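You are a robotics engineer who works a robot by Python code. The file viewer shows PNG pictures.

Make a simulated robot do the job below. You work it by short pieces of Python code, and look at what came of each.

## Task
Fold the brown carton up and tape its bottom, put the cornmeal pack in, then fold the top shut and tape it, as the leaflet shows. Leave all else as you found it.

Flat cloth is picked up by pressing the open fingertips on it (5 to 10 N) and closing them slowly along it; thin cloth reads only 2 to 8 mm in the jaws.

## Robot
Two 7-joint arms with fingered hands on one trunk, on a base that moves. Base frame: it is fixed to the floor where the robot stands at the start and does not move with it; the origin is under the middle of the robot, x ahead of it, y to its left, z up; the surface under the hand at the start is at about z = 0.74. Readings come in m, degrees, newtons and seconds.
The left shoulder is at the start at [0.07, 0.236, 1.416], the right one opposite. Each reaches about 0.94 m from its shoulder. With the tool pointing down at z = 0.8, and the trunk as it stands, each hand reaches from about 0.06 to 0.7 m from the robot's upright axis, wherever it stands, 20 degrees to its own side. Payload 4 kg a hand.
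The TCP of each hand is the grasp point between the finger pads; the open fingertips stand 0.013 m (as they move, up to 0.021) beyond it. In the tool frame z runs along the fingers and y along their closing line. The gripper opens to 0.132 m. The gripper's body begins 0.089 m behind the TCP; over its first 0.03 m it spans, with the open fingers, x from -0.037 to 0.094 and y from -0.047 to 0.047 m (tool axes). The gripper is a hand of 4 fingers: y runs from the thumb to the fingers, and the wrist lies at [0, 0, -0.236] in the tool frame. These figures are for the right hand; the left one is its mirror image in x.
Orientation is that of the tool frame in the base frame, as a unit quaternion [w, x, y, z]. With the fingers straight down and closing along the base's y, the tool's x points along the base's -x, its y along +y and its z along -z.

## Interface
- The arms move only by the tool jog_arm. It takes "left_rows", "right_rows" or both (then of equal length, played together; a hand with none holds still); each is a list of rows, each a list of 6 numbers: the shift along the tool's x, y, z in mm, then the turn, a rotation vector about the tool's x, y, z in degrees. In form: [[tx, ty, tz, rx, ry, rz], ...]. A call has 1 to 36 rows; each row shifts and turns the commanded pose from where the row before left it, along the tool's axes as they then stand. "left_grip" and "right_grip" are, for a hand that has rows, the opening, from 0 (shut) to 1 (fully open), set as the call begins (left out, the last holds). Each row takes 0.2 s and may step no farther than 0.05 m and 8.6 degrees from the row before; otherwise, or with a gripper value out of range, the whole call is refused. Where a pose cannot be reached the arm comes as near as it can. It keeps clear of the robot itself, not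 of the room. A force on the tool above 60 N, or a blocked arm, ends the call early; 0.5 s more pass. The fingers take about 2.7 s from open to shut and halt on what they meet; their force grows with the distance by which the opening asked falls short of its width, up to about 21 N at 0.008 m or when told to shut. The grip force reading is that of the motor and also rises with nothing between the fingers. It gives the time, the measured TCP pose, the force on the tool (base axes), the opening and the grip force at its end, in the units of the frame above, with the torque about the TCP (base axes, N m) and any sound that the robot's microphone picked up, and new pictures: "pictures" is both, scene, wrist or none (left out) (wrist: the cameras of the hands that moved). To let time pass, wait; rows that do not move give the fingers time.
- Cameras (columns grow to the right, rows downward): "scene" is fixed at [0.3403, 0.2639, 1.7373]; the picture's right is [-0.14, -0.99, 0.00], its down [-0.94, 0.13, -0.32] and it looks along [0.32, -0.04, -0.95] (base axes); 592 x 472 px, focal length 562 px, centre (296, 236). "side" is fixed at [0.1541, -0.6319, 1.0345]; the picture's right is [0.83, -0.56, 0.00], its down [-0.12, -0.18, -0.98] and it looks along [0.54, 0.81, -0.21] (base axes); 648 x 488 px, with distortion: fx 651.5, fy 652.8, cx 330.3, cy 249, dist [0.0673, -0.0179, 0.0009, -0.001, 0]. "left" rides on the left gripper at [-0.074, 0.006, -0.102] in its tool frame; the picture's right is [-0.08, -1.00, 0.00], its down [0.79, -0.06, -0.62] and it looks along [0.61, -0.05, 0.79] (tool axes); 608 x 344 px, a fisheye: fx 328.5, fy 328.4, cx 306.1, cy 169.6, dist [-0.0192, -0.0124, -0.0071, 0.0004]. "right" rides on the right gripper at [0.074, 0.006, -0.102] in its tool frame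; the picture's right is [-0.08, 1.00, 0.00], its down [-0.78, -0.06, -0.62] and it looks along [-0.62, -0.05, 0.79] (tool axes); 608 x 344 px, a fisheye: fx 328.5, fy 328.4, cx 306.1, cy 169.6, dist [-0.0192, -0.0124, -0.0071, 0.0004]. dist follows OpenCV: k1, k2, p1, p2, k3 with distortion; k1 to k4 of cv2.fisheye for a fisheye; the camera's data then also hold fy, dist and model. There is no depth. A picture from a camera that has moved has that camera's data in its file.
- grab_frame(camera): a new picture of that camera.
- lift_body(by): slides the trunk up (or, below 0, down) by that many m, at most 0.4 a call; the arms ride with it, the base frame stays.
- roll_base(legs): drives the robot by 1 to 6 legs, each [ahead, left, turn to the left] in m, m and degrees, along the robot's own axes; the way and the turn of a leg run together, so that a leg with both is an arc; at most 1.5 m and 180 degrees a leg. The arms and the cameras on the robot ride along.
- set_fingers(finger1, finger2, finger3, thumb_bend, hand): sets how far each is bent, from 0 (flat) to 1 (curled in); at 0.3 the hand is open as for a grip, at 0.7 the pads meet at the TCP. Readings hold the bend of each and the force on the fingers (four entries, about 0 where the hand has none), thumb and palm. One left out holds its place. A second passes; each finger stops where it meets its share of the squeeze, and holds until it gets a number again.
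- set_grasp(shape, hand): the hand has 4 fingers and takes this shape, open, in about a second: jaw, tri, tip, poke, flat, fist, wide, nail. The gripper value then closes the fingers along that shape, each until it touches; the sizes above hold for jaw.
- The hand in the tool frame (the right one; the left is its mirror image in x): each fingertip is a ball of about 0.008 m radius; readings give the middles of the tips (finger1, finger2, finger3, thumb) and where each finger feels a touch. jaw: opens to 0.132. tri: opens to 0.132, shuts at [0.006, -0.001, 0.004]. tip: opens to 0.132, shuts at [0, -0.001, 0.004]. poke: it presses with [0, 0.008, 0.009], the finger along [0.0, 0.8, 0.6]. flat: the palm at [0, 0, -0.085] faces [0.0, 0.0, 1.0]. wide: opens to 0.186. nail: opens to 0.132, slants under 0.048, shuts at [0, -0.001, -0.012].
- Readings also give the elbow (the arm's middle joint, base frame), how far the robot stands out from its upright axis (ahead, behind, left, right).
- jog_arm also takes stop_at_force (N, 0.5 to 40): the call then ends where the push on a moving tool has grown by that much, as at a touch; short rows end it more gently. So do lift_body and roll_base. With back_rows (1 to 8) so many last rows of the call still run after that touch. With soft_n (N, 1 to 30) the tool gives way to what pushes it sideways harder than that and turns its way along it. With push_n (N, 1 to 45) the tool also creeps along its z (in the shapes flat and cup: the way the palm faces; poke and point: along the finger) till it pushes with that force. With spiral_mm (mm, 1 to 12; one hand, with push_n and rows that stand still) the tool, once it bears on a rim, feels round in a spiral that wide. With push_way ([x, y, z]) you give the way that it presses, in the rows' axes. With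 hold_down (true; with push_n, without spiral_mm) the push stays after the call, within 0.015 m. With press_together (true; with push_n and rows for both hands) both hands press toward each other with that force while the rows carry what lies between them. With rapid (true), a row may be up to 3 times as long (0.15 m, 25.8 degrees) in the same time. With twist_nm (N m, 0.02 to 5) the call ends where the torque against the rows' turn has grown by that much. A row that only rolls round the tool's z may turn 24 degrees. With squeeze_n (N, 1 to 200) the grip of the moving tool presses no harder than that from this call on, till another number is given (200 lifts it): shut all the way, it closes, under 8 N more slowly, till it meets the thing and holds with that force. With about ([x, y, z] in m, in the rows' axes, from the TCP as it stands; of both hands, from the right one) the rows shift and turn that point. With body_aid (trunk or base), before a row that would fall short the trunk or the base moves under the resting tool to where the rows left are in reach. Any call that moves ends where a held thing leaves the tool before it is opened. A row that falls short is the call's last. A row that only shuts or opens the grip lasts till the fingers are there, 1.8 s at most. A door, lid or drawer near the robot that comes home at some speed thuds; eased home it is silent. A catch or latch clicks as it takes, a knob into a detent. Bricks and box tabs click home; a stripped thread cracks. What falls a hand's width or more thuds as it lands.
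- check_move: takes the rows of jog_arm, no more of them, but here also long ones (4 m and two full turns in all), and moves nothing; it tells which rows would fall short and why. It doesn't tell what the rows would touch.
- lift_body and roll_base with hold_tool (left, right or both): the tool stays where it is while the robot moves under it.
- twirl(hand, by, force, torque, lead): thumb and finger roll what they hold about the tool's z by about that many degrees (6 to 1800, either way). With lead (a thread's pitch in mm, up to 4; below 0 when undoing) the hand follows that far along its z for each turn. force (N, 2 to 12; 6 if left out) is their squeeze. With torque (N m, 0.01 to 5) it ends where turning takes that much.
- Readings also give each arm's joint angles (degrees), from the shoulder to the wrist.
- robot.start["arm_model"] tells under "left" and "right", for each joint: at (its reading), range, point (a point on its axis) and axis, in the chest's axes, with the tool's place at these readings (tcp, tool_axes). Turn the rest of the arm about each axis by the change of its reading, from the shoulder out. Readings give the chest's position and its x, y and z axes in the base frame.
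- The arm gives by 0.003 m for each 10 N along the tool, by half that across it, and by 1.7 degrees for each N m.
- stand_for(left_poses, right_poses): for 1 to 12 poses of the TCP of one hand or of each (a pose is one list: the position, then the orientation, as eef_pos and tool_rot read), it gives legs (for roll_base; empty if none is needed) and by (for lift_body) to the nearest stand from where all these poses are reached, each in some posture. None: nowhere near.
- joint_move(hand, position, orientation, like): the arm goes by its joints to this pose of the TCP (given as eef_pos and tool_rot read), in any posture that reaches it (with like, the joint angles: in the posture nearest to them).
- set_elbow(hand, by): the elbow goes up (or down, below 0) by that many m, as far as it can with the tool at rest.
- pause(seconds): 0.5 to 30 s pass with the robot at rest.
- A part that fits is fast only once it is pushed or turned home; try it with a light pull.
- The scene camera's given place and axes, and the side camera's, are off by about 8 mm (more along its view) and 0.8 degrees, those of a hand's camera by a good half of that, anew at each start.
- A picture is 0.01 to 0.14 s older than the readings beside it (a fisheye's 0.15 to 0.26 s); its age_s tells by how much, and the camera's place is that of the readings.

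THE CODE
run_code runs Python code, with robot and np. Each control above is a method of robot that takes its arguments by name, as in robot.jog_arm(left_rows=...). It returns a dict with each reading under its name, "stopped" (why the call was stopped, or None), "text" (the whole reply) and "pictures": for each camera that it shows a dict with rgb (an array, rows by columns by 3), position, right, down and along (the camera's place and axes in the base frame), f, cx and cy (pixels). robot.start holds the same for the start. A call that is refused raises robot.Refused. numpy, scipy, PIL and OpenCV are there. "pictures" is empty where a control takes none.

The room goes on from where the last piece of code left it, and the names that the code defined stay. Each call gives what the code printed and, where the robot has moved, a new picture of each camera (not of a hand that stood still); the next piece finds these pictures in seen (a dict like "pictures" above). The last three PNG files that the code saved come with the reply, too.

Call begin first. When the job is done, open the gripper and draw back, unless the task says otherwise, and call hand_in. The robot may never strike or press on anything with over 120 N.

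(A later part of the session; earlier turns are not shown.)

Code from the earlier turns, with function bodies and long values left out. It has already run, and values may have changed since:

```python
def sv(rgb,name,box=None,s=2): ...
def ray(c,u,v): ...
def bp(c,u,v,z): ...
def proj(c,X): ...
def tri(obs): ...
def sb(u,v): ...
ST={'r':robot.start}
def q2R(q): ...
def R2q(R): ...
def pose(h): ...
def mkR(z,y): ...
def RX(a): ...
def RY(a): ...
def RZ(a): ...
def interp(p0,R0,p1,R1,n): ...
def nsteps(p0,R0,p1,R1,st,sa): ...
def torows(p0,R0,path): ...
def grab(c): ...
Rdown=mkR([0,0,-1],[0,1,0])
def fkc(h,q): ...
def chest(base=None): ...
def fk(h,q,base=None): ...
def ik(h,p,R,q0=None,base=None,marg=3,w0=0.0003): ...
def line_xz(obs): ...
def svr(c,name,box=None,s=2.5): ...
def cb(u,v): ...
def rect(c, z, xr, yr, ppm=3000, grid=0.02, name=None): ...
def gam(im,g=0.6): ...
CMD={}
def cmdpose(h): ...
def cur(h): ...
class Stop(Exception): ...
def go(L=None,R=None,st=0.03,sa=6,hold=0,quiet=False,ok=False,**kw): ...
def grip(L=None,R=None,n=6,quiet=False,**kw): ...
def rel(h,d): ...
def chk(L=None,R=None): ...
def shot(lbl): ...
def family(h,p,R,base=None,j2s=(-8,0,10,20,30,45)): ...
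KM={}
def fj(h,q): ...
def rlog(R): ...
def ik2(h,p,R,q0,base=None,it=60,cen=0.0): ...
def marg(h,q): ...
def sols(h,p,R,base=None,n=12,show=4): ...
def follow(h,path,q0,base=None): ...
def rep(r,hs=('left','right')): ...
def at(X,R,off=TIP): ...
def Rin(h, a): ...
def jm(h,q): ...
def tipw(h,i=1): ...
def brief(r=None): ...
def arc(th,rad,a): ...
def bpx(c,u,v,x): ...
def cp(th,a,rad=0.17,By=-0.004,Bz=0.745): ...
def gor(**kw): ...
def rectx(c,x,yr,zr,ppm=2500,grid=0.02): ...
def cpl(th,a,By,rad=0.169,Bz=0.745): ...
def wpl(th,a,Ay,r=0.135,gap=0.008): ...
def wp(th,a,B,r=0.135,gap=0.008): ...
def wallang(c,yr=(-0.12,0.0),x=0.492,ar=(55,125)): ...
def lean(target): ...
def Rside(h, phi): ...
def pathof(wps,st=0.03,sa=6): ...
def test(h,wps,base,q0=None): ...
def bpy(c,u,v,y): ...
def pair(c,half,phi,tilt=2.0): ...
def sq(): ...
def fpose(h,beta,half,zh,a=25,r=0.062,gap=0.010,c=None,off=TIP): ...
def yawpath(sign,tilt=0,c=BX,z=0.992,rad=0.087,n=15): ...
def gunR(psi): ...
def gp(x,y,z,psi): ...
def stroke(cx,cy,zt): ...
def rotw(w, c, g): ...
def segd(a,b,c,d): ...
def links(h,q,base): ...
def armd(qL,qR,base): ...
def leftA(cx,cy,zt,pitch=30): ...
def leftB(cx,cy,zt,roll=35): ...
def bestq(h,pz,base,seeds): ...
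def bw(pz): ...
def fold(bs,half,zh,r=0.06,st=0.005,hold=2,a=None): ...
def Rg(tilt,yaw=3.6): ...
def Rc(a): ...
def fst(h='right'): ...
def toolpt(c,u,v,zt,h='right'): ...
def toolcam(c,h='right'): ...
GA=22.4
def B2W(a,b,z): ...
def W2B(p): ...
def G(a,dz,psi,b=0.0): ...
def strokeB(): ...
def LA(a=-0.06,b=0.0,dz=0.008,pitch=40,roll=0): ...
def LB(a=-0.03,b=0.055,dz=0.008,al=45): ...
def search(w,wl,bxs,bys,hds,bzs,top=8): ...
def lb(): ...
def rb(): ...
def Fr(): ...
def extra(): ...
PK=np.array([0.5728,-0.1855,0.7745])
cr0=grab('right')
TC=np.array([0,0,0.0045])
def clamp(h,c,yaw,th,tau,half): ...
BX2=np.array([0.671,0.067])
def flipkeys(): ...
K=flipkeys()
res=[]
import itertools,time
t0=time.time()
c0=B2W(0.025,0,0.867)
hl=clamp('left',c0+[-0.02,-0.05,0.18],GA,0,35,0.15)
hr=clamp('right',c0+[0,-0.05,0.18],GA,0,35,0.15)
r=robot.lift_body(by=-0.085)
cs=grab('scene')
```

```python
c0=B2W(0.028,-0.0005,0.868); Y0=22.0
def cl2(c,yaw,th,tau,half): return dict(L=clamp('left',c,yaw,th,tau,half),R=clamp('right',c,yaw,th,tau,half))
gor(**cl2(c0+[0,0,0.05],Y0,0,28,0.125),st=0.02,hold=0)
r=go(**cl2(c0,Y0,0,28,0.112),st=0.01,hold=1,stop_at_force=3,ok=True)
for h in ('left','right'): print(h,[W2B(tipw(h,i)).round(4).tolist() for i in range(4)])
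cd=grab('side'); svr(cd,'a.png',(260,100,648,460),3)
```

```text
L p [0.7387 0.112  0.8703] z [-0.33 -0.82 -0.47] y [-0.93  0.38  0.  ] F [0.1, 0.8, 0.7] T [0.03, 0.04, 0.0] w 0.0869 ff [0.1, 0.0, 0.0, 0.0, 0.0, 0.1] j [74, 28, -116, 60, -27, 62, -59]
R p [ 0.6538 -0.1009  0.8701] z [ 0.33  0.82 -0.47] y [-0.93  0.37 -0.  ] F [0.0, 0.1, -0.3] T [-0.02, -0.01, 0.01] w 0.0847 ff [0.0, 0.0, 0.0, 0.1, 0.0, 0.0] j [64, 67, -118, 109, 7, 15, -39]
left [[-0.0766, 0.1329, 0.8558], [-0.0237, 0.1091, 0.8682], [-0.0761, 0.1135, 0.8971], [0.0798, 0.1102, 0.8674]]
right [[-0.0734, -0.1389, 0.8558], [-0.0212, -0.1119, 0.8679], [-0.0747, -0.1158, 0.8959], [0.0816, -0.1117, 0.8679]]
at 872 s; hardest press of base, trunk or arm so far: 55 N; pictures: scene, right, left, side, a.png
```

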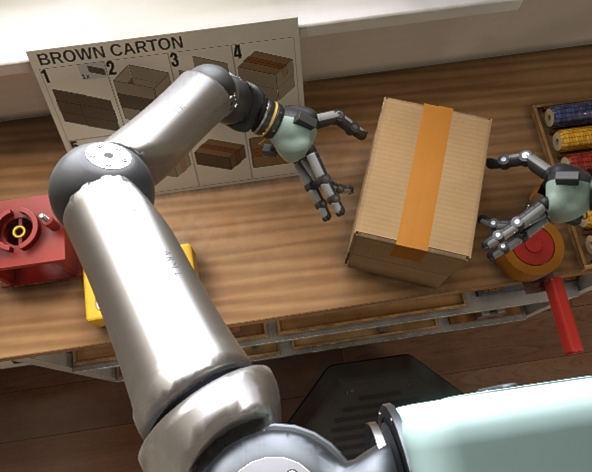

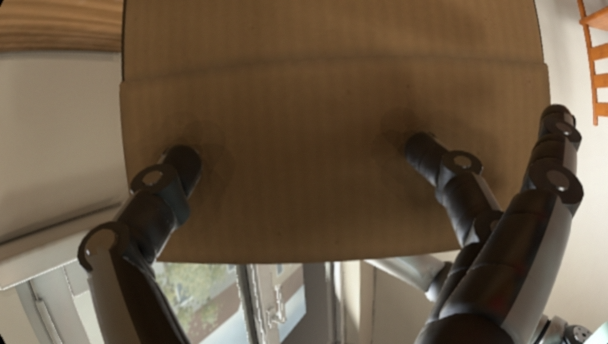

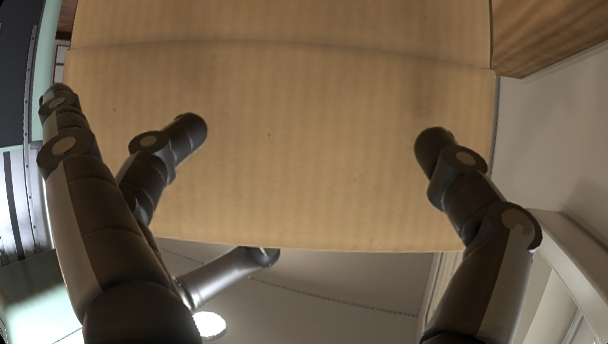

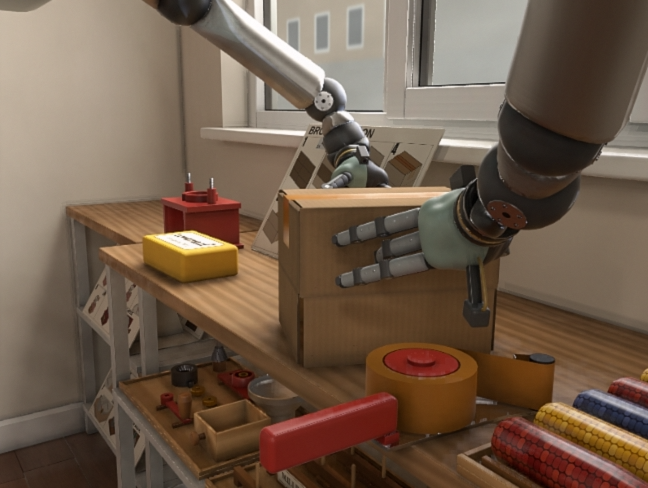

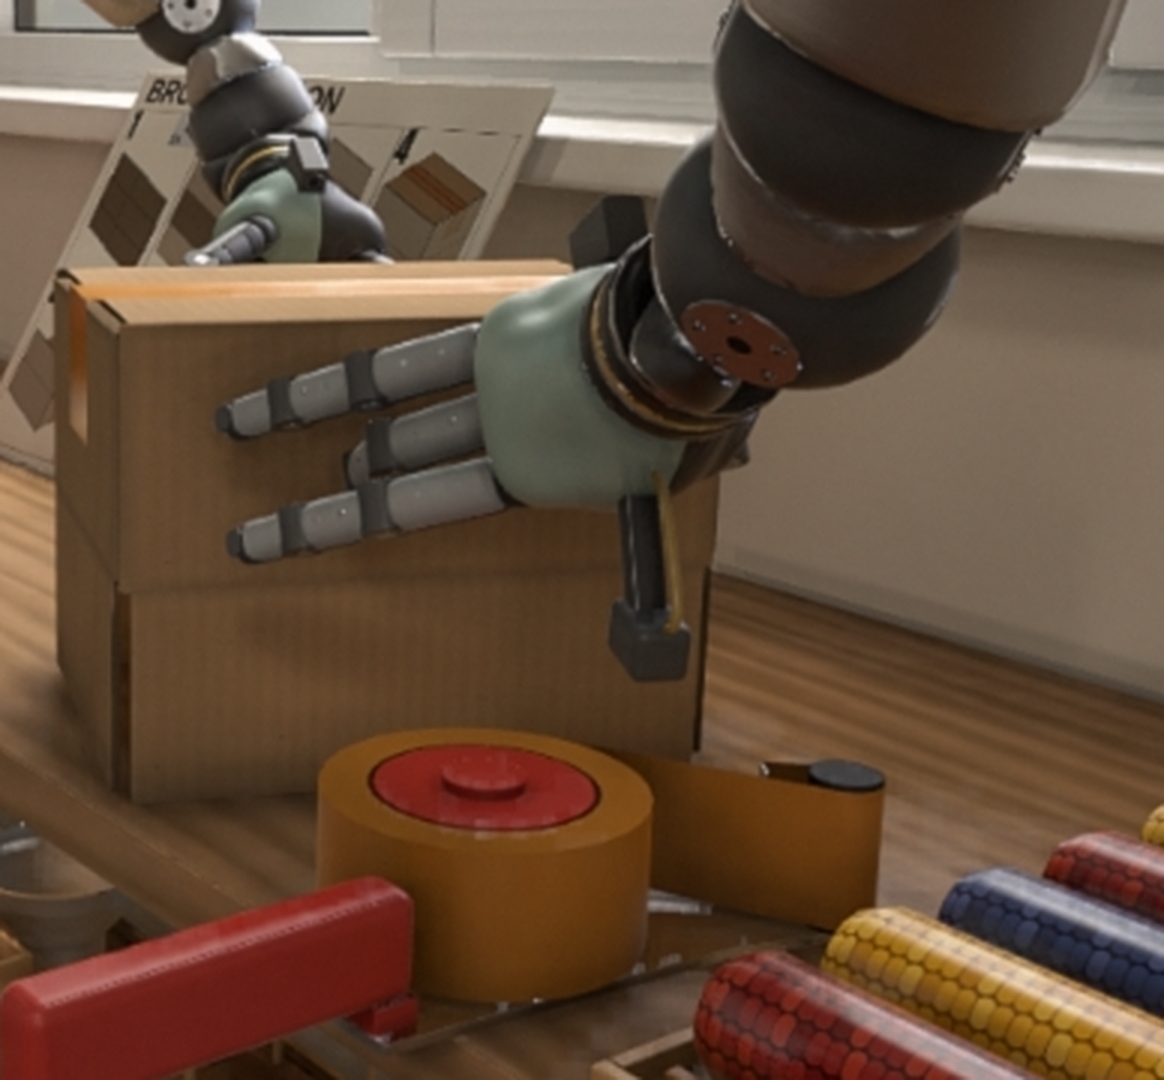

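```python
def sqb():
    r=ST['r']; print('FL',(RZ(GA)@r['left_ft_force']).round(1),'FR',(RZ(GA)@r['right_ft_force']).round(1),'ff',r['left_finger forces'][:5],r['right_finger forces'][:5],'j',np.round(r['left_joint angles']).astype(int).tolist(),np.round(r['right_joint angles']).astype(int).tolist())
for half in (0.101,0.097,0.095,0.093,0.0915,0.090):
    gor(**cl2(c0,Y0,0,28,half),st=0.003,hold=2); print(half,end=' '); sqb()
    r=ST['r']
    if (RZ(GA)@r['left_ft_force'])[1]>7: break
HF=half
for h in ('left','right'): print(h,[W2B(tipw(h,i)).round(4).tolist() for i in range(4)])
```

```text
0.101 FL [-0.3 -0.6  0.5] FR [-0.5 -0.1  0.7] ff [0.0, 0.0, 0.1, 0.0, 0.1] [0.0, 0.0, 0.0, 0.0, 0.0] j [74, 28, -115, 61, -27, 61, -58] [64, 66, -118, 109, 7, 14, -39]
0.097 FL [0.6 3.3 2.5] FR [ 0.6 -3.5  0.2] ff [0.1, 2.1, 0.0, 0.0, 1.1] [0.0, 2.3, 0.1, 0.0, 1.5] j [74, 28, -115, 61, -27, 60, -58] [64, 66, -117, 109, 7, 14, -38]
0.095 FL [ 0.2  7.4 -0.7] FR [ 1.1 -9.2  1.8] ff [0.0, 5.3, 0.1, 0.1, 3.1] [0.1, 6.7, 0.1, 0.0, 2.1] j [74, 28, -115, 61, -27, 60, -58] [64, 66, -117, 109, 7, 14, -38]
left [[-0.0747, 0.1233, 0.8559], [-0.0218, 0.0994, 0.8681], [-0.0742, 0.1037, 0.897], [0.0811, 0.1004, 0.8677]]
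right [[-0.0725, -0.1271, 0.8552], [-0.0214, -0.0984, 0.8664], [-0.0737, -0.1039, 0.8953], [0.0825, -0.0993, 0.8669]]
at 876 s; hardest press of base, trunk or arm so far: 55 N; pictures: scene, right, left, side
```

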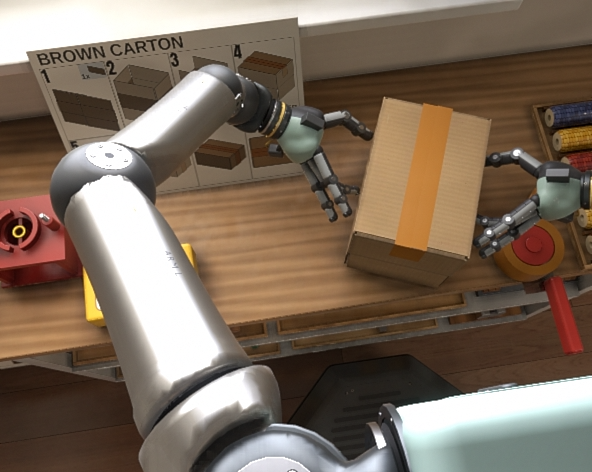

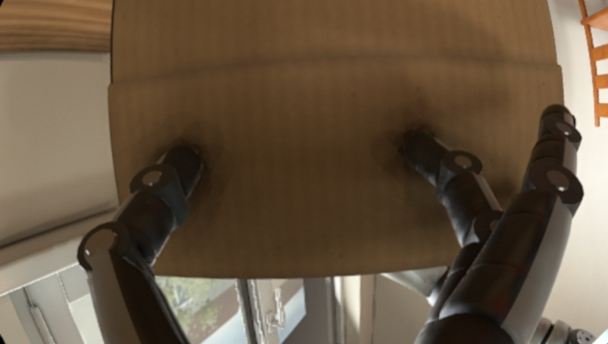

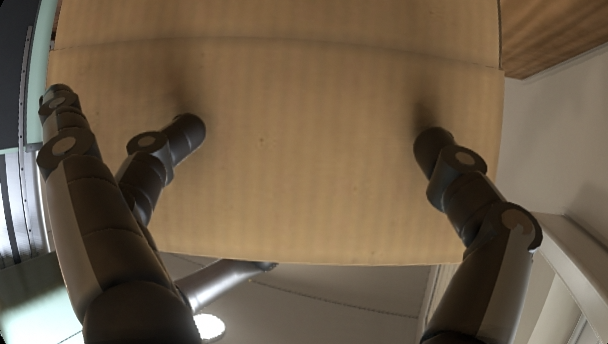

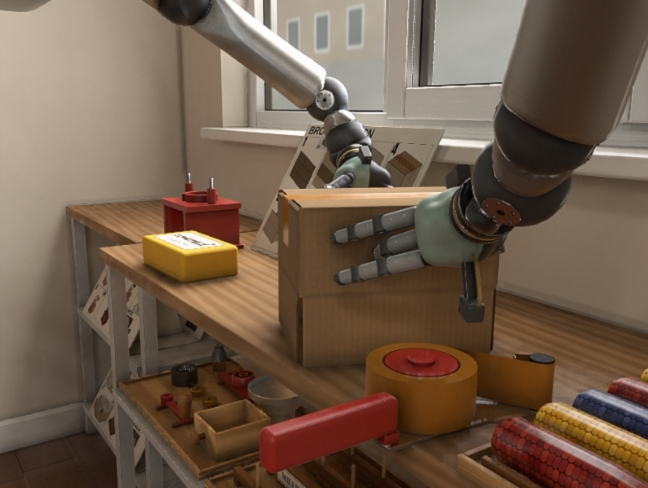

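```python
def clamp(h,c,yaw,th,tau,half,bal=0.7):
    s=1 if h=='right' else -1
    Rb=RZ(-yaw)@RY(th)
    R=Rb@RX(-s*tau)@Rside(h,-90)@RX(-bal)
    return at(np.array(c)+Rb@np.array([0,-s*half,0]),R,TC)
HF=0.0935
def cpath(k0,k1,n):
    L=[];R=[]
    for i in range(1,n+1):
        t=i/n; k=[np.array(a)*(1-t)+np.array(b)*t for a,b in zip(k0,k1)]
        L.append(clamp('left',k[0],*map(float,k[1:]),HF)); R.append(clamp('right',k[0],*map(float,k[1:]),HF))
    return dict(L=L,R=R)
gor(**cl2(c0,Y0,0,28,HF),st=0.002,hold=2); sqb()
cm=np.array([0.68,0.05,0.95])
KK=[(c0,Y0,0,28),(c0+[0,0,0.03],Y0,0,28),(cm,14,0,26),(cm,12,30,16),(cm,12,60,2),(cm,12,90,-12)]
for k0,k1,n in zip(KK[:-1],KK[1:],(5,8,8,8,8)):
    gor(**cpath(k0,k1,n),st=0.05,sa=8,hold=0); print(k1[2],end=' '); sqb()
    r=ST['r']; f=np.linalg.norm(r['left_ft_force'])
    if f<5 or f>22: break
cd=grab('side'); svr(cd,'a.png',None,1.6)
```

```text
FL [-0.5 12.2  0.6] FR [ -0.8 -11.2   1.9] ff [0.1, 4.0, 0.1, 0.0, 7.5] [0.0, 5.1, 0.0, 0.0, 6.0] j [74, 28, -116, 61, -27, 60, -58] [64, 65, -117, 108, 7, 14, -38]
0 FL [ 0.4  9.6 -0.3] FR [-0.8 -9.9 -0.9] ff [0.0, 4.4, 0.0, 0.0, 5.4] [0.0, 4.7, 0.0, 0.0, 4.9] j [77, 31, -114, 67, -29, 59, -57] [67, 69, -116, 113, 3, 13, -37]
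0 FL [-2.   9.1  1. ] FR [ 1.4 -8.9 -0.3] ff [0.0, 2.6, 0.1, 0.0, 6.5] [0.0, 2.7, 0.0, 0.0, 6.5] j [78, 49, -108, 87, -29, 50, -52] [75, 67, -115, 116, -4, 16, -35]
30 FL [-2.6  9.7 -0.3] FR [ 3.2 -9.8 -2.4] ff [0.0, 6.3, 0.0, 0.1, 3.9] [0.0, 5.1, 0.0, 0.1, 5.2] j [71, 42, -103, 71, -36, 69, -34] [66, 62, -109, 102, 1, 39, -8]
60 FL [-2.1  9.7 -0.7] FR [ 1.7 -8.9 -1.1] ff [0.0, 7.0, 0.1, 0.0, 2.1] [0.0, 6.4, 0.1, 0.0, 2.6] j [56, 41, -86, 65, -43, 74, -12] [48, 60, -99, 98, 16, 44, 23]
90 FL [-2.5 10.1 -0.3] FR [  0.6 -10.   -1.9] ff [0.0, 5.6, 0.1, 0.0, 4.6] [0.0, 5.0, 0.0, 0.0, 5.0] j [32, 46, -53, 78, -46, 56, 20] [35, 63, -91, 106, 24, 31, 49]
at 887 s; hardest press of base, trunk or arm so far: 55 N; pictures: scene, right, left, side, a.png
```

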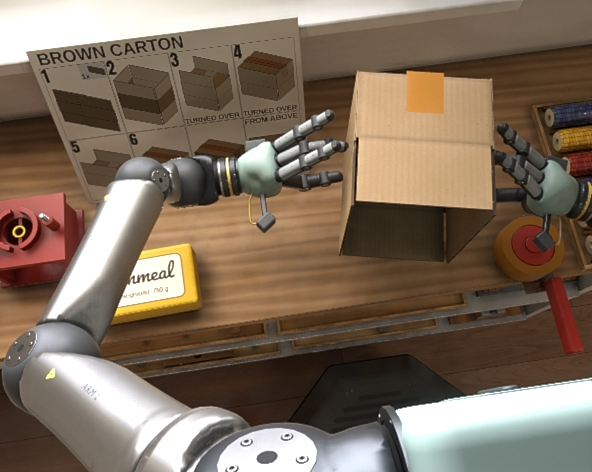

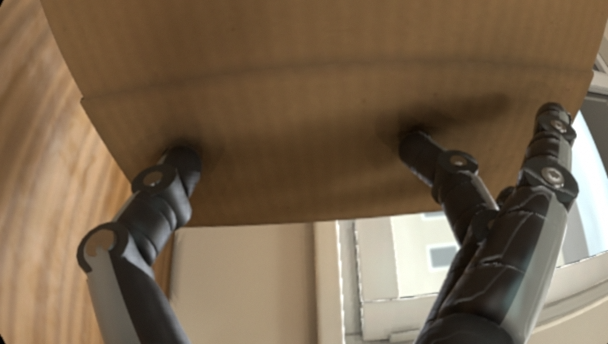

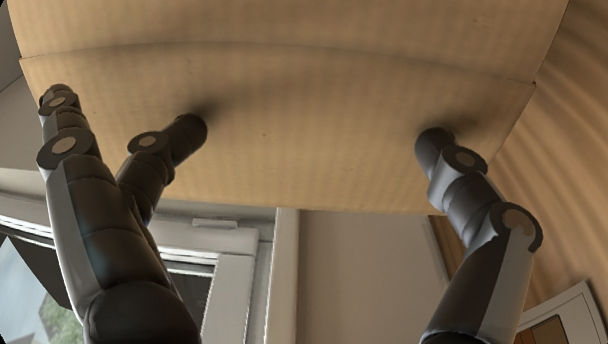

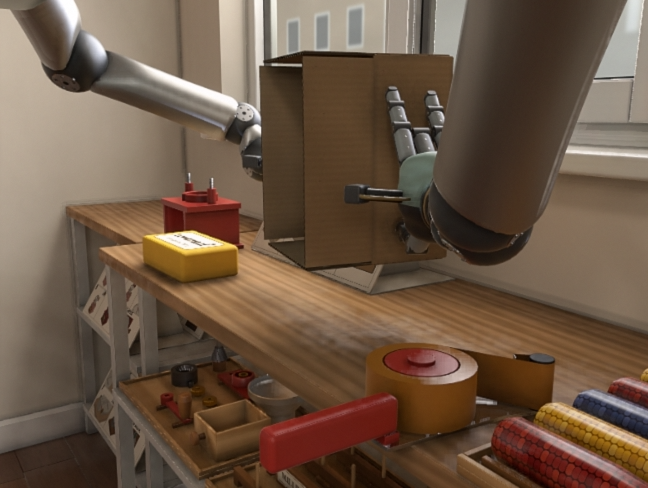

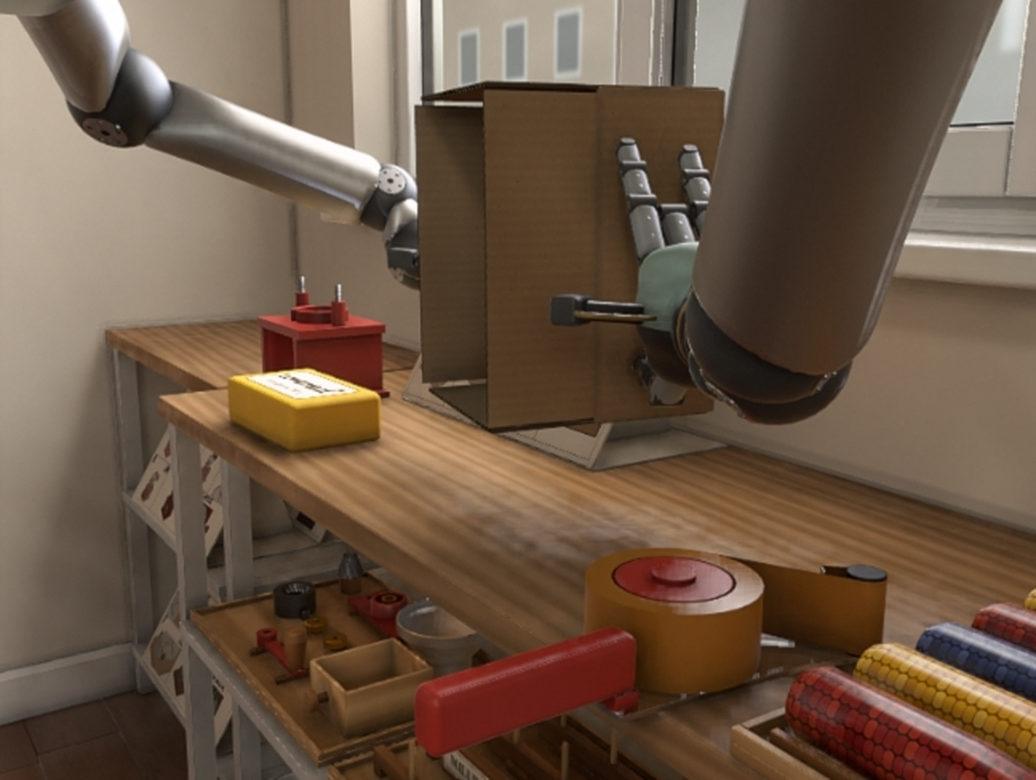

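```python
c1=np.r_[BX2,0]+RZ(-GA)@np.array([-0.024,0,0.807])
KK=[(cm,12,90,-12),(cm,12,120,-20),(cm-[0.01,0,0.01],12,150,-25),(cm-[0.02,0,0.03],14,180,-28),(c1+[0,0,0.04],GA,180,-28)]
for k0,k1,n in zip(KK[:-1],KK[1:],(8,8,8,8)):
    gor(**cpath(k0,k1,n),st=0.05,sa=8,hold=0); print(k1[2],end=' '); sqb()
    r=ST['r']; f=np.linalg.norm(r['left_ft_force'])
    if f<5 or f>22: break
cd=grab('side'); svr(cd,'a.png',(200,100,648,460),2.5)
cs=grab('scene'); svr(cs,'b.png',(180,20,592,330),2.8)
```

```text
120 FL [-1.8 10.6 -0.2] FR [  1.6 -10.5  -1.3] ff [0.0, 5.7, 0.0, 0.0, 4.8] [0.0, 5.2, 0.1, 0.0, 5.4] j [22, 48, -38, 91, -48, 37, 53] [35, 68, -89, 116, 18, 14, 75]
150 FL [-2.3 10.4 -0.2] FR [  2.  -10.8  -0.1] ff [0.1, 4.5, 0.0, 0.0, 6.5] [0.0, 3.9, 0.0, 0.0, 7.0] j [27, 48, -38, 93, -60, 26, 82] [41, 70, -87, 120, 1, 7, 106]
180 FL [-2.  11.5 -1.7] FR [  1.5 -11.2   0.2] ff [0.0, 4.7, 0.1, 0.0, 6.7] [0.1, 4.7, 0.0, 0.0, 6.7] j [44, 42, -52, 80, -74, 28, 101] [45, 68, -84, 117, -16, 12, 136]
180 FL [-0.1 10.5  0.1] FR [ -0.6 -11.5  -1.8] ff [0.0, 4.6, 0.0, 0.0, 5.9] [0.0, 4.2, 0.1, 0.1, 6.3] j [59, 35, -85, 57, -70, 48, 84] [35, 61, -89, 114, -1, 1, 131]
at 895 s; hardest press of base, trunk or arm so far: 55 N; pictures: scene, right, left, side, a.png, b.png
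```

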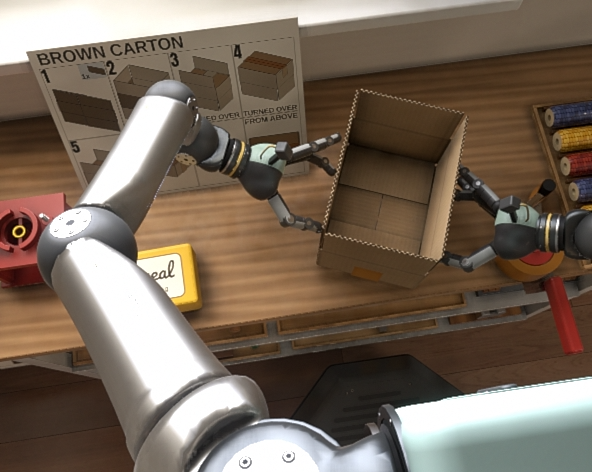

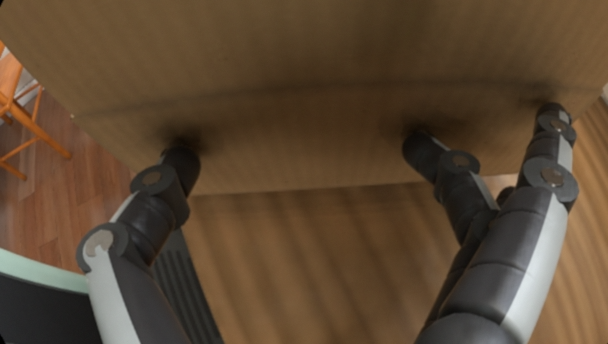

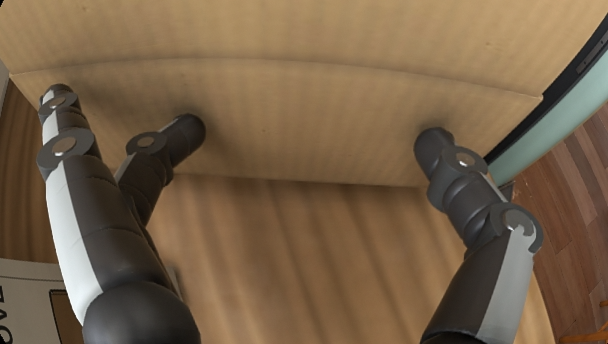

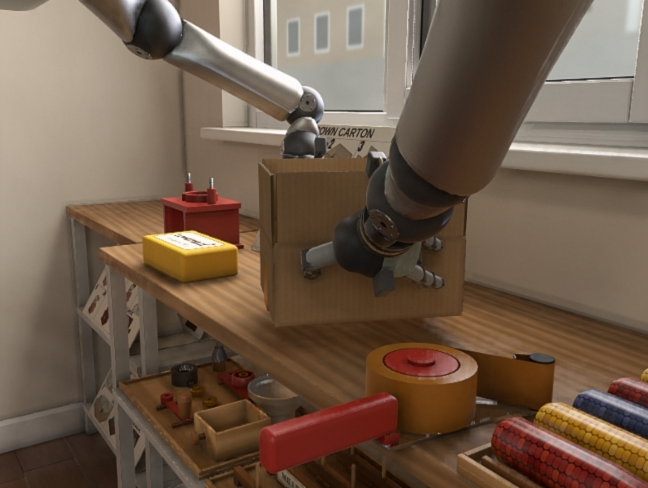

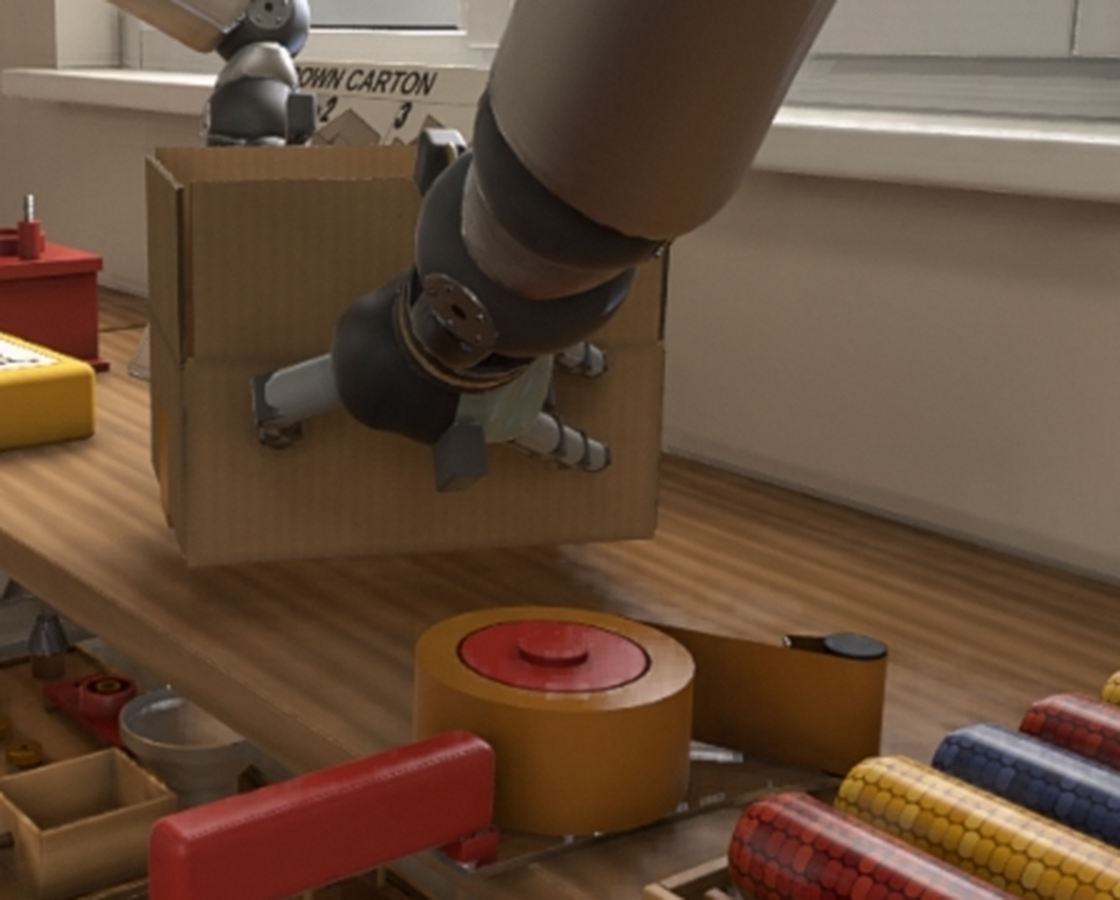

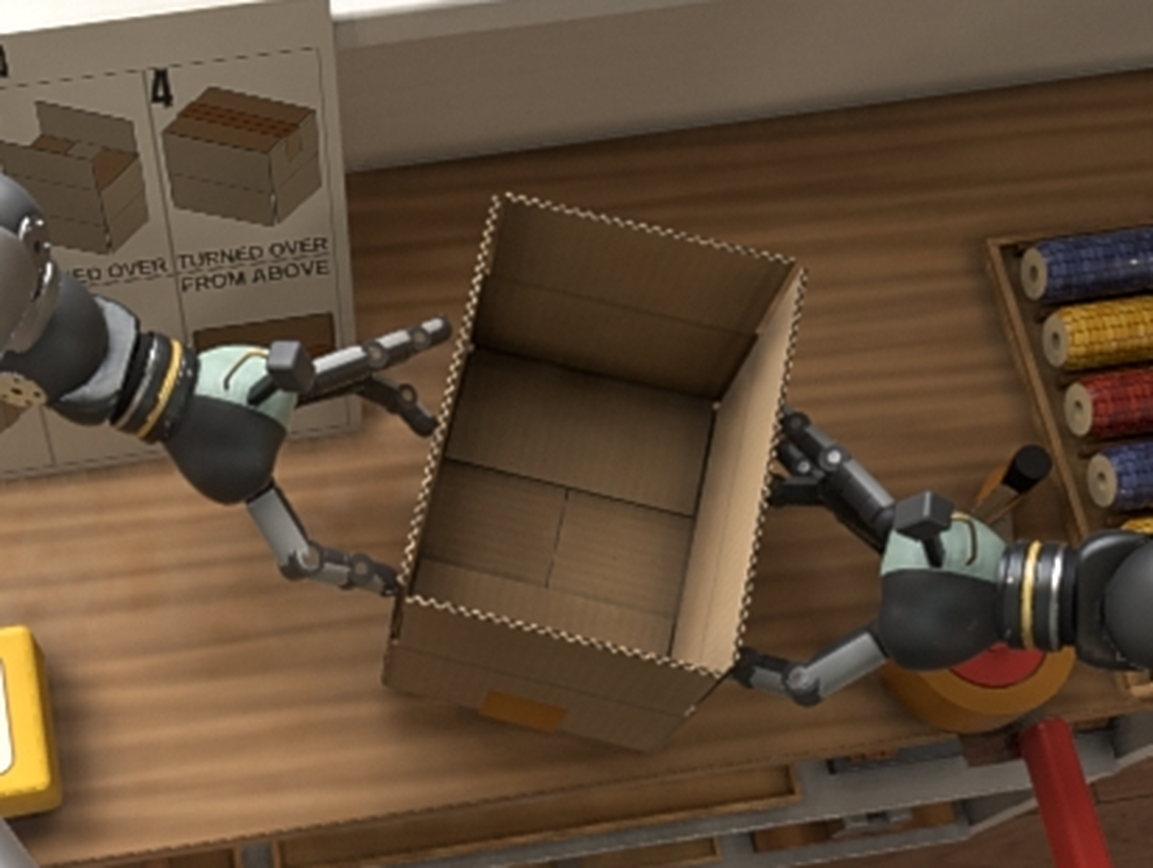

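```python
gor(**cl2(c1+[0,0.004,0.015],GA,180,-28,HF),st=0.005,hold=1); sqb()
r=go(**cl2(c1+[0,0.004,-0.012],GA,180,-28,HF),st=0.002,stop_at_force=2.5,ok=True)
r=robot.pause(seconds=0.5); ST['r']=r; sqb(); print(tipw('left',1),tipw('right',1))
cd=grab('side'); svr(cd,'a.png',(240,200,540,440),3.5)
```

```text
FL [ 0.9 10.5 -0.6] FR [  0.  -10.3  -1. ] ff [0.0, 4.1, 0.1, 0.0, 6.4] [0.0, 3.5, 0.1, 0.0, 6.9] j [59, 31, -90, 49, -69, 52, 80] [33, 58, -89, 110, 1, 2, 129]
L p [0.6888 0.1756 0.8149] z [-0.33 -0.82 -0.47] y [ 0.93 -0.37 -0.  ] F [0.8, 1.9, -0.5] T [-0.01, -0.02, -0.04] w 0.0865 ff [0.1, 0.6, 0.0, 0.0, 1.3, 0.0] j [59, 30, -91, 47, -69, 53, 80]
R p [ 0.611  -0.0151  0.8153] z [ 0.34  0.81 -0.48] y [ 0.92 -0.38  0.01] F [-0.6, -1.7, 1.0] T [0.01, 0.04, 0.1] w 0.0838 ff [0.0, 0.4, 0.1, 0.0, 2.2, 0.1] j [33, 58, -89, 109, 1, 3, 129]
  > stopped in row 6 (left hand): the force on the tool changed by as much as was asked; the commanded pose now lies on the row's line, as far along as the tool got
FL [0.4 0.4 0.6] FR [ 0.2 -0.3  0.9] ff [0.0, 0.8, 0.0, 0.0, 0.0] [0.0, 0.5, 0.0, 0.0, 0.4] j [59, 30, -91, 47, -69, 53, 80] [33, 58, -89, 108, 1, 3, 129]
[0.7348 0.1525 0.8126] [ 0.6596 -0.0289  0.8123]
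at 899 s; hardest press of base, trunk or arm so far: 55 N; pictures: scene, right, left, side, a.png
```

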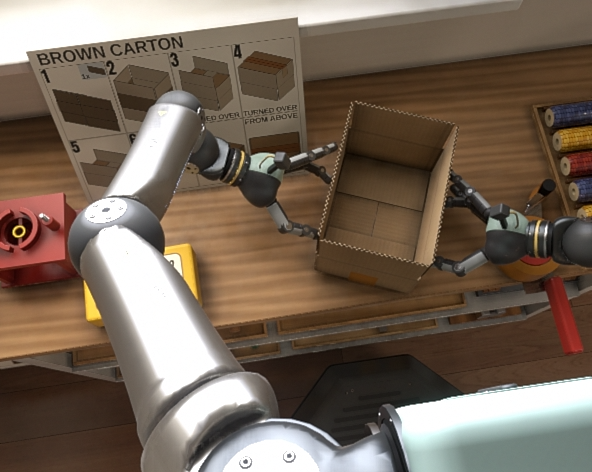

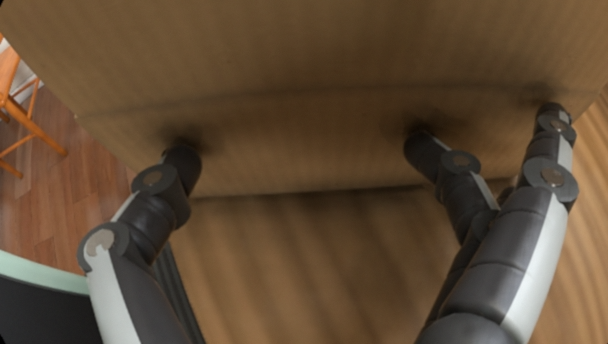

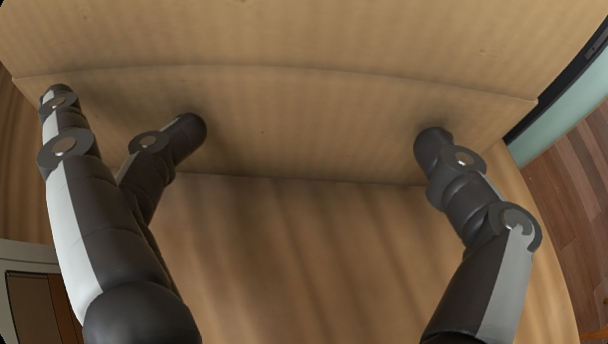

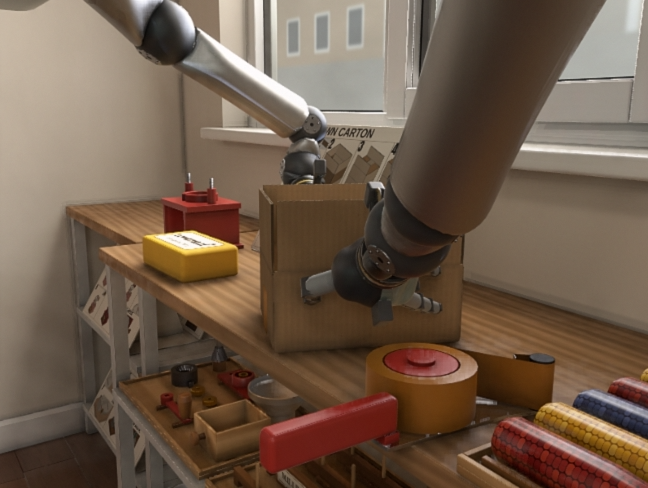

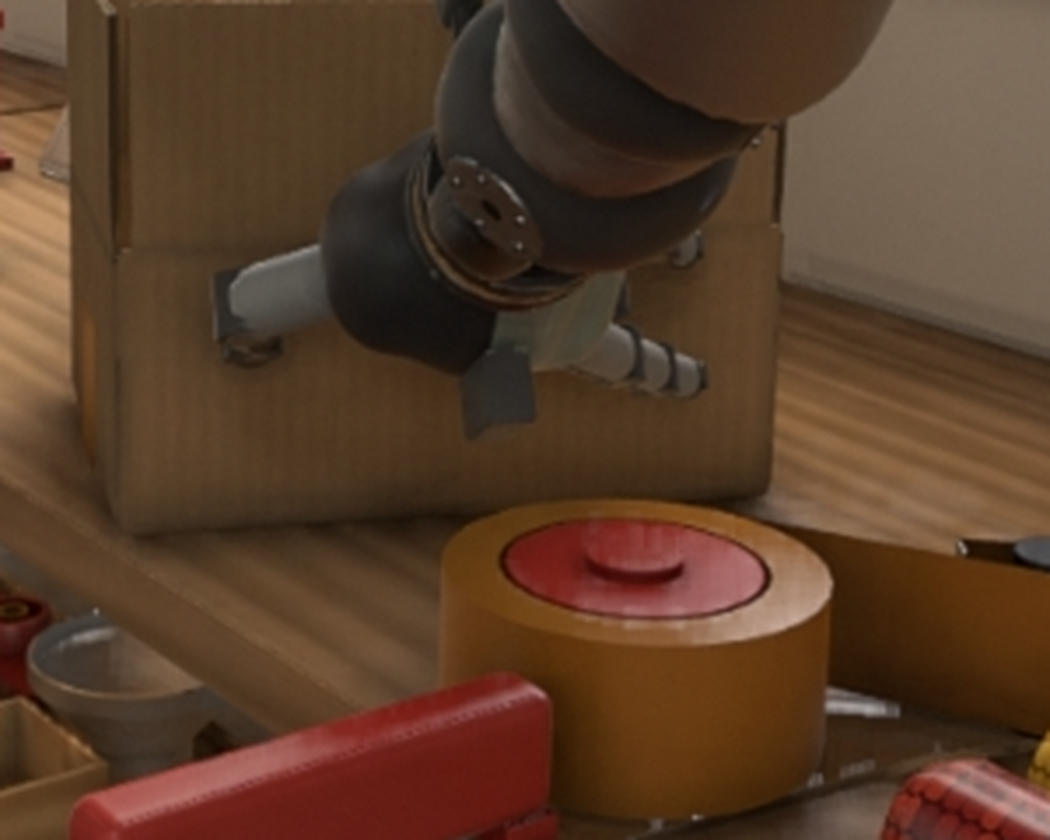

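```python
CMD.clear()
cc=c1+[0,0.004,0.006]
gor(**cl2(cc+[0,0,0.005],GA,180,-28,0.115),st=0.008,hold=0)
gor(**cl2(cc+[-0.02,0,0.17],GA,180,-35,0.15),st=0.03,hold=0); sqb()
r=robot.set_grasp(shape='jaw',hand='left'); r=robot.set_grasp(shape='jaw',hand='right'); ST['r']=r
# left hand down-pointing, out to the left, clear of the view
hl=([0.66,0.42,1.0],Rg(0,0))
print(Rg(0,0)); test('left',[cur('left'),hl],None)
```

```text
FL [-0.6  1.   0.1] FR [-0.3 -0.1 -0.3] ff [0.1, 0.0, 0.0, 0.1, 0.0] [0.0, 0.0, 0.0, 0.0, 0.1] j [72, 52, -84, 84, -70, 44, 102] [43, 82, -80, 140, -16, -7, 146]
[[ 0.  1.  0.]
 [ 1.  0.  0.]
 [ 0.  0. -1.]]
left err 0.0000 min [  75.   52. -114.   83.  -81.    4.  102.] max [108.  66. -88. 112. -68.  46. 135.] marg 0
at 905 s; hardest press of base, trunk or arm so far: 55 N; pictures: scene, right, left, side
```

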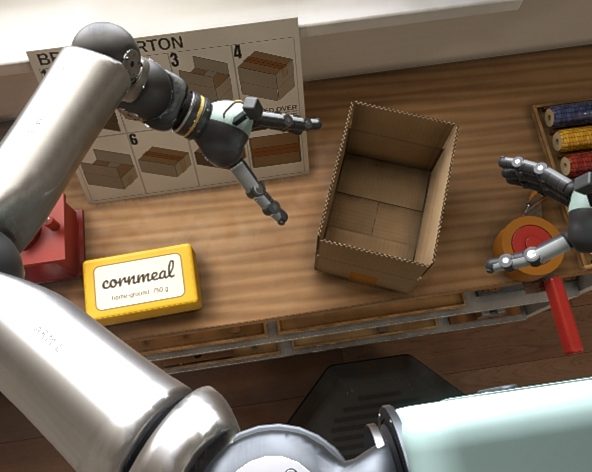

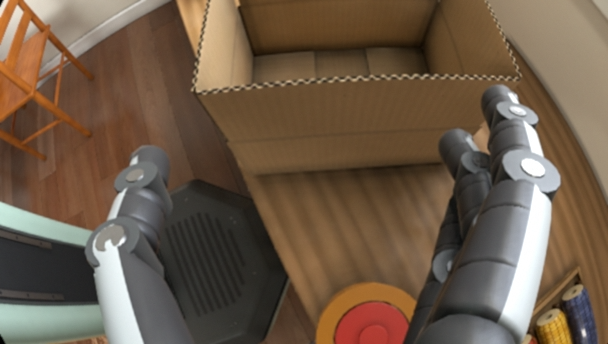

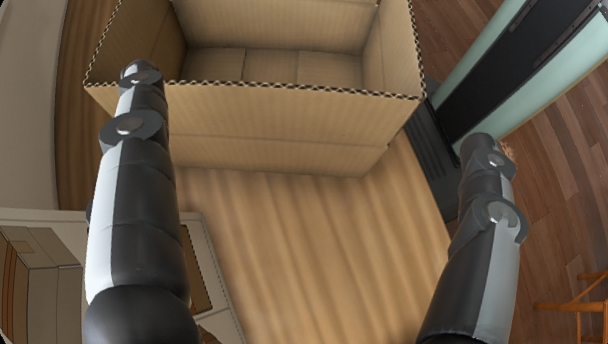

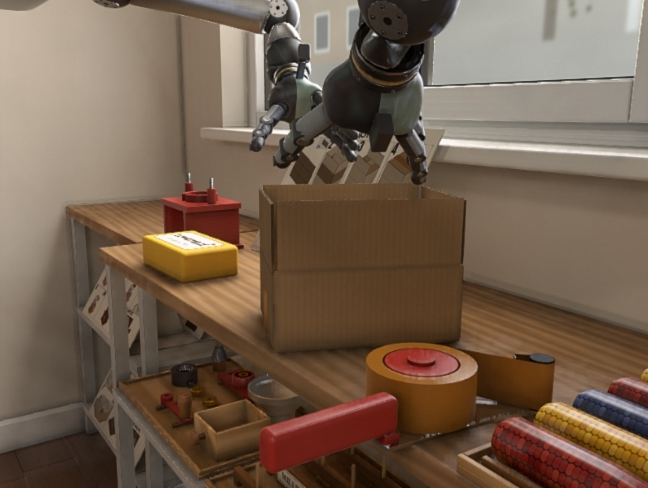

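```python
cs=grab('scene')
rect(cs,0.792,(0.50,0.72),(0.34,0.64),3500,0.02,'a.png')
rect(cs,0.927,(0.50,0.88),(-0.10,0.24),2700,0.02,'b.png')
cd=grab('side'); svr(cd,'c.png',(120,200,280,300),6)
```

```text
at 905 s; hardest press of base, trunk or arm so far: 55 N; pictures: a.png, b.png, c.png
```

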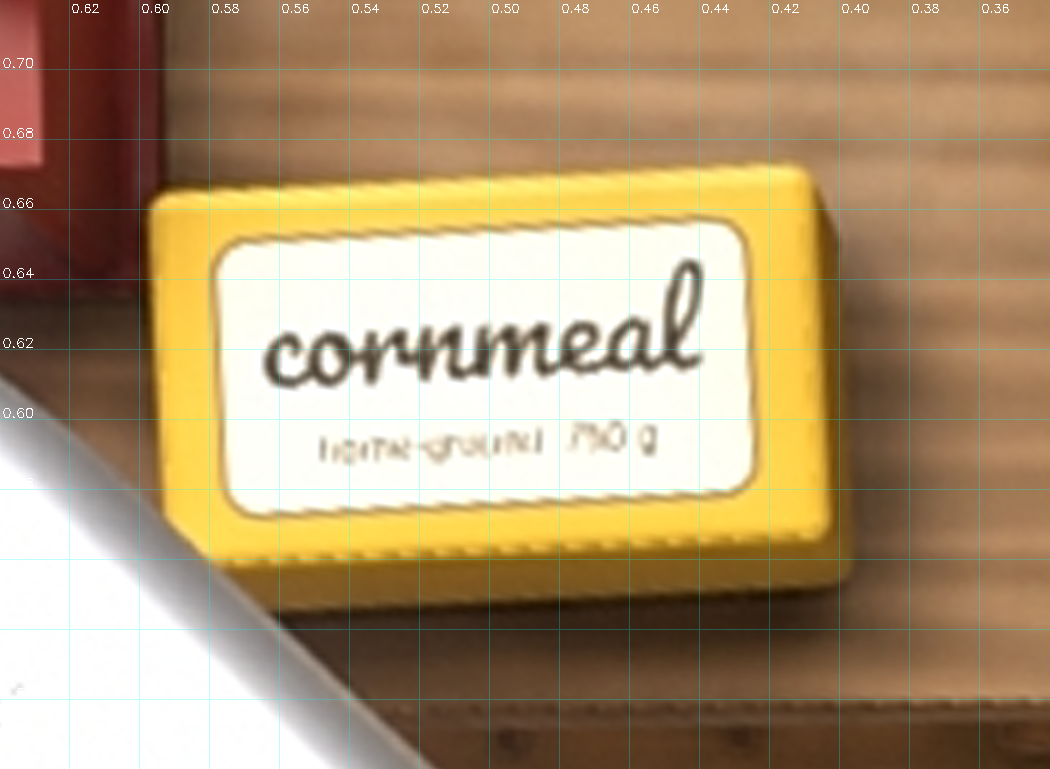

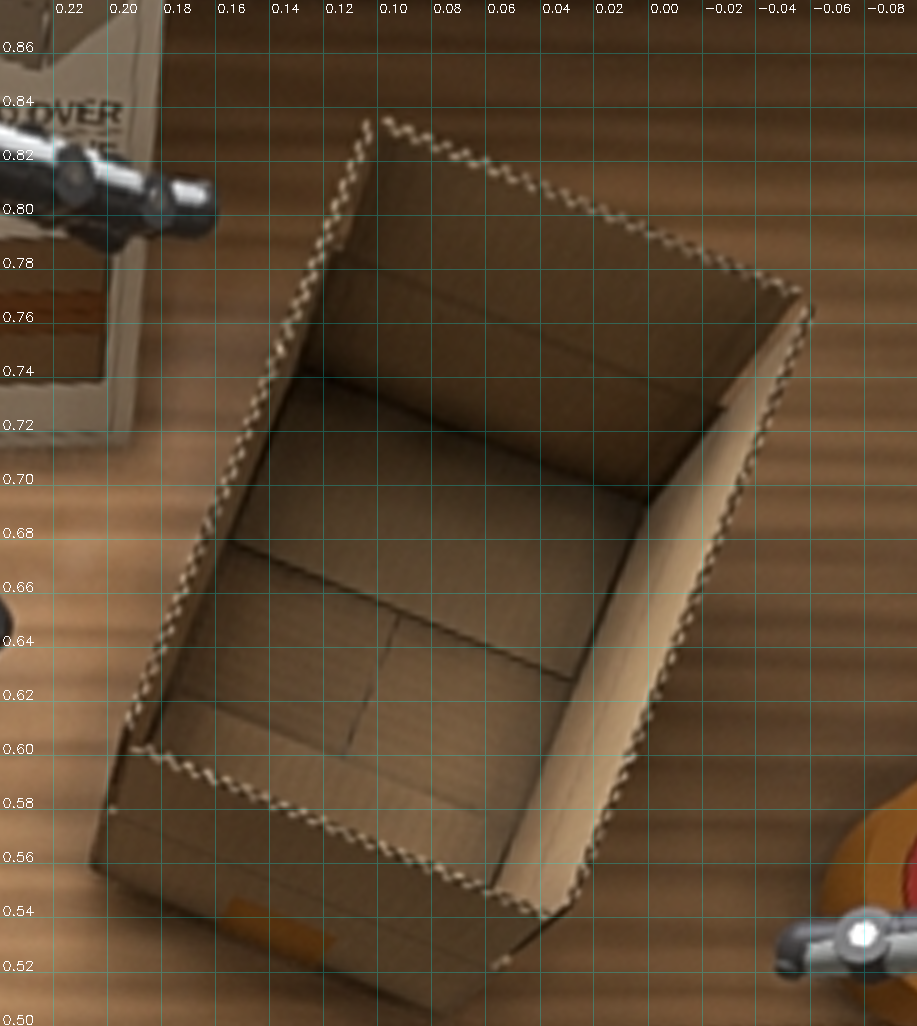

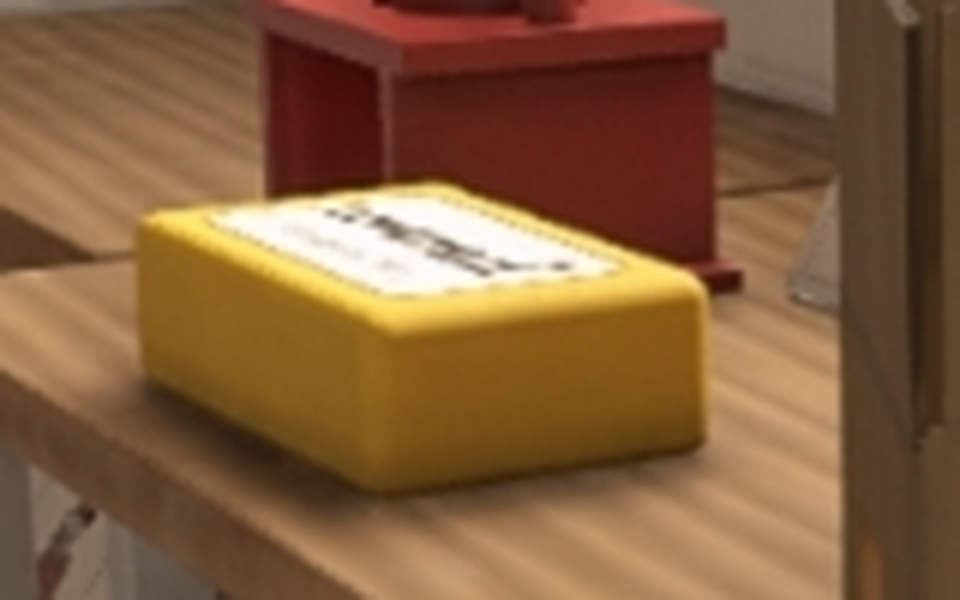

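```python
BX=np.array([0.673,0.0708]); GA=22.3
PP=np.array([0.601,0.505,0.767])
for yaw0,yaw1 in ((2.7,90-GA),(182.7,270-GA),(2.7,-90-GA)):
  for bz in (1.315,1.40,1.46):
    base=(0.2025,0.0471,0.3,bz)
    w=[(PP+[0,0,0.1],Rg(0,yaw0)),(PP,Rg(0,yaw0)),(PP+[0,-0.03,0.21],Rg(0,yaw0)),(np.array([0.63,0.28,0.98]),Rg(0,(yaw0+yaw1)/2)),(np.r_[BX,0.98],Rg(0,yaw1)),(np.r_[BX,0.775],Rg(0,yaw1))]
    q=bestq('left',w[0],base,[[70,40,-110,100,-55,-10,100],[70,40,-110,100,-55,-10,-30],[60,40,-100,100,-55,-20,30]])
    if q is None: print(yaw0,bz,None); continue
    print(yaw0,yaw1,bz,q.round(0),end=' '); Q=test('left',w,base,q)
print(KM['left']['lo'],KM['left']['hi'])
```

```text
2.7 67.7 1.315 [ 69.  78. -91. 105. -70. -10. 118.] left err 0.1900 min [  10.   -4. -136.   25.  -81.  -93.  112.] max [110.  79. -19. 123. -57.  58. 169.] marg 0
2.7 67.7 1.4 [ 52.  72. -84.  95. -61. -14. 112.] left err 0.1235 min [   6.   -4.  -91.   73.  -81. -112.   77.] max [ 74.  77. -20. 116.  25. -11. 169.] marg 0
2.7 67.7 1.46 [ 43.  66. -80.  86. -55. -15. 106.] left err 0.0895 min [  10.   -4.  -84.   57.  -81. -110.   78.] max [ 61.  73. -21. 109.  23. -13. 169.] marg 0
182.7 247.7 1.315 [ 73.  78. -95. 105. -69.  -9. -62.] left err 0.0000 min [  59.    8. -118.   82.  -81.  -12.  -68.] max [110.  79. -88. 123. -56.  10.  67.] marg 0
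182.7 247.7 1.4 [ 57.  72. -91.  96. -59. -12. -67.] left err 0.0000 min [  46.    6. -115.   65.  -78.  -15.  -75.] max [ 91.  77. -82. 116. -48.  -1.  61.] marg 3
182.7 247.7 1.46 [ 49.  66. -89.  87. -53. -13. -72.] left err 0.0000 min [  40.    2. -111.   49.  -74.  -19.  -81.] max [ 81.  73. -79. 109. -43.  -8.  54.] marg 6
2.7 -112.3 1.315 [ 69.  78. -91. 105. -70. -10. 118.] left err 0.0000 min [  56.    8. -118.   82.  -81.  -13.   51.] max [110.  79. -85. 123. -57.  11. 130.] marg 0
2.7 -112.3 1.4 [ 52.  72. -84.  95. -61. -14. 112.] left err 0.0000 min [  42.    6. -116.   65.  -78.  -16.   38.] max [ 93.  77. -77. 116. -50.   1. 124.] marg 3
2.7 -112.3 1.46 [ 43.  66. -80.  86. -55. -15. 106.] left err 0.0000 min [  35.    2. -113.   49.  -74.  -19.   25.] max [ 83.  73. -71. 109. -46.  -6. 119.] marg 6
[ -63.   -4. -144.   14.  -81. -112. -169.] [167. 144. 144. 141.  81. 112. 169.]
at 905 s; hardest press of base, trunk or arm so far: 55 N; pictures: none, as the robot has not moved
```

```python
r=robot.lift_body(by=0.085); r=robot.roll_base(legs=[[0,-0.05,0]]); CMD.clear(); rep(r,[]); print(r['robot x, y, heading'],r['chest position'])
w=[([0.66,0.36,1.02],Rg(0,-10)),(PP+[0,0,0.11],Rg(0,2.7))]
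test('left',[cur('left')]+w,None)
gor(L=w,st=0.03,sa=6,hold=1); rep(ST['r'],['left'])
cl=grab('left'); rect(cl,0.792,(0.50,0.72),(0.36,0.64),3500,0.02,'a.png')
```

```text
[0.2037, -0.0006, 0.0] [0.207, -0.0044, 1.4015]
left err 0.0000 min [  65.   52. -108.   83.  -76.   -8.  102.] max [ 93.  76. -89. 109. -56.  46. 124.] marg 5
L p [0.6037 0.5059 0.8752] z [-0. -0. -1.] y [ 1.    0.05 -0.  ] F [-0.1, -0.3, 0.0] T [0.0, -0.02, 0.01] w 0.1318 ff [0.0, 0.0, 0.0, 0.0, 0.1, 0.0] j [76, 74, -114, 93, -53, -5, 110]
at 913 s; hardest press of base, trunk or arm so far: 55 N; pictures: scene, right, left, side, a.png
```

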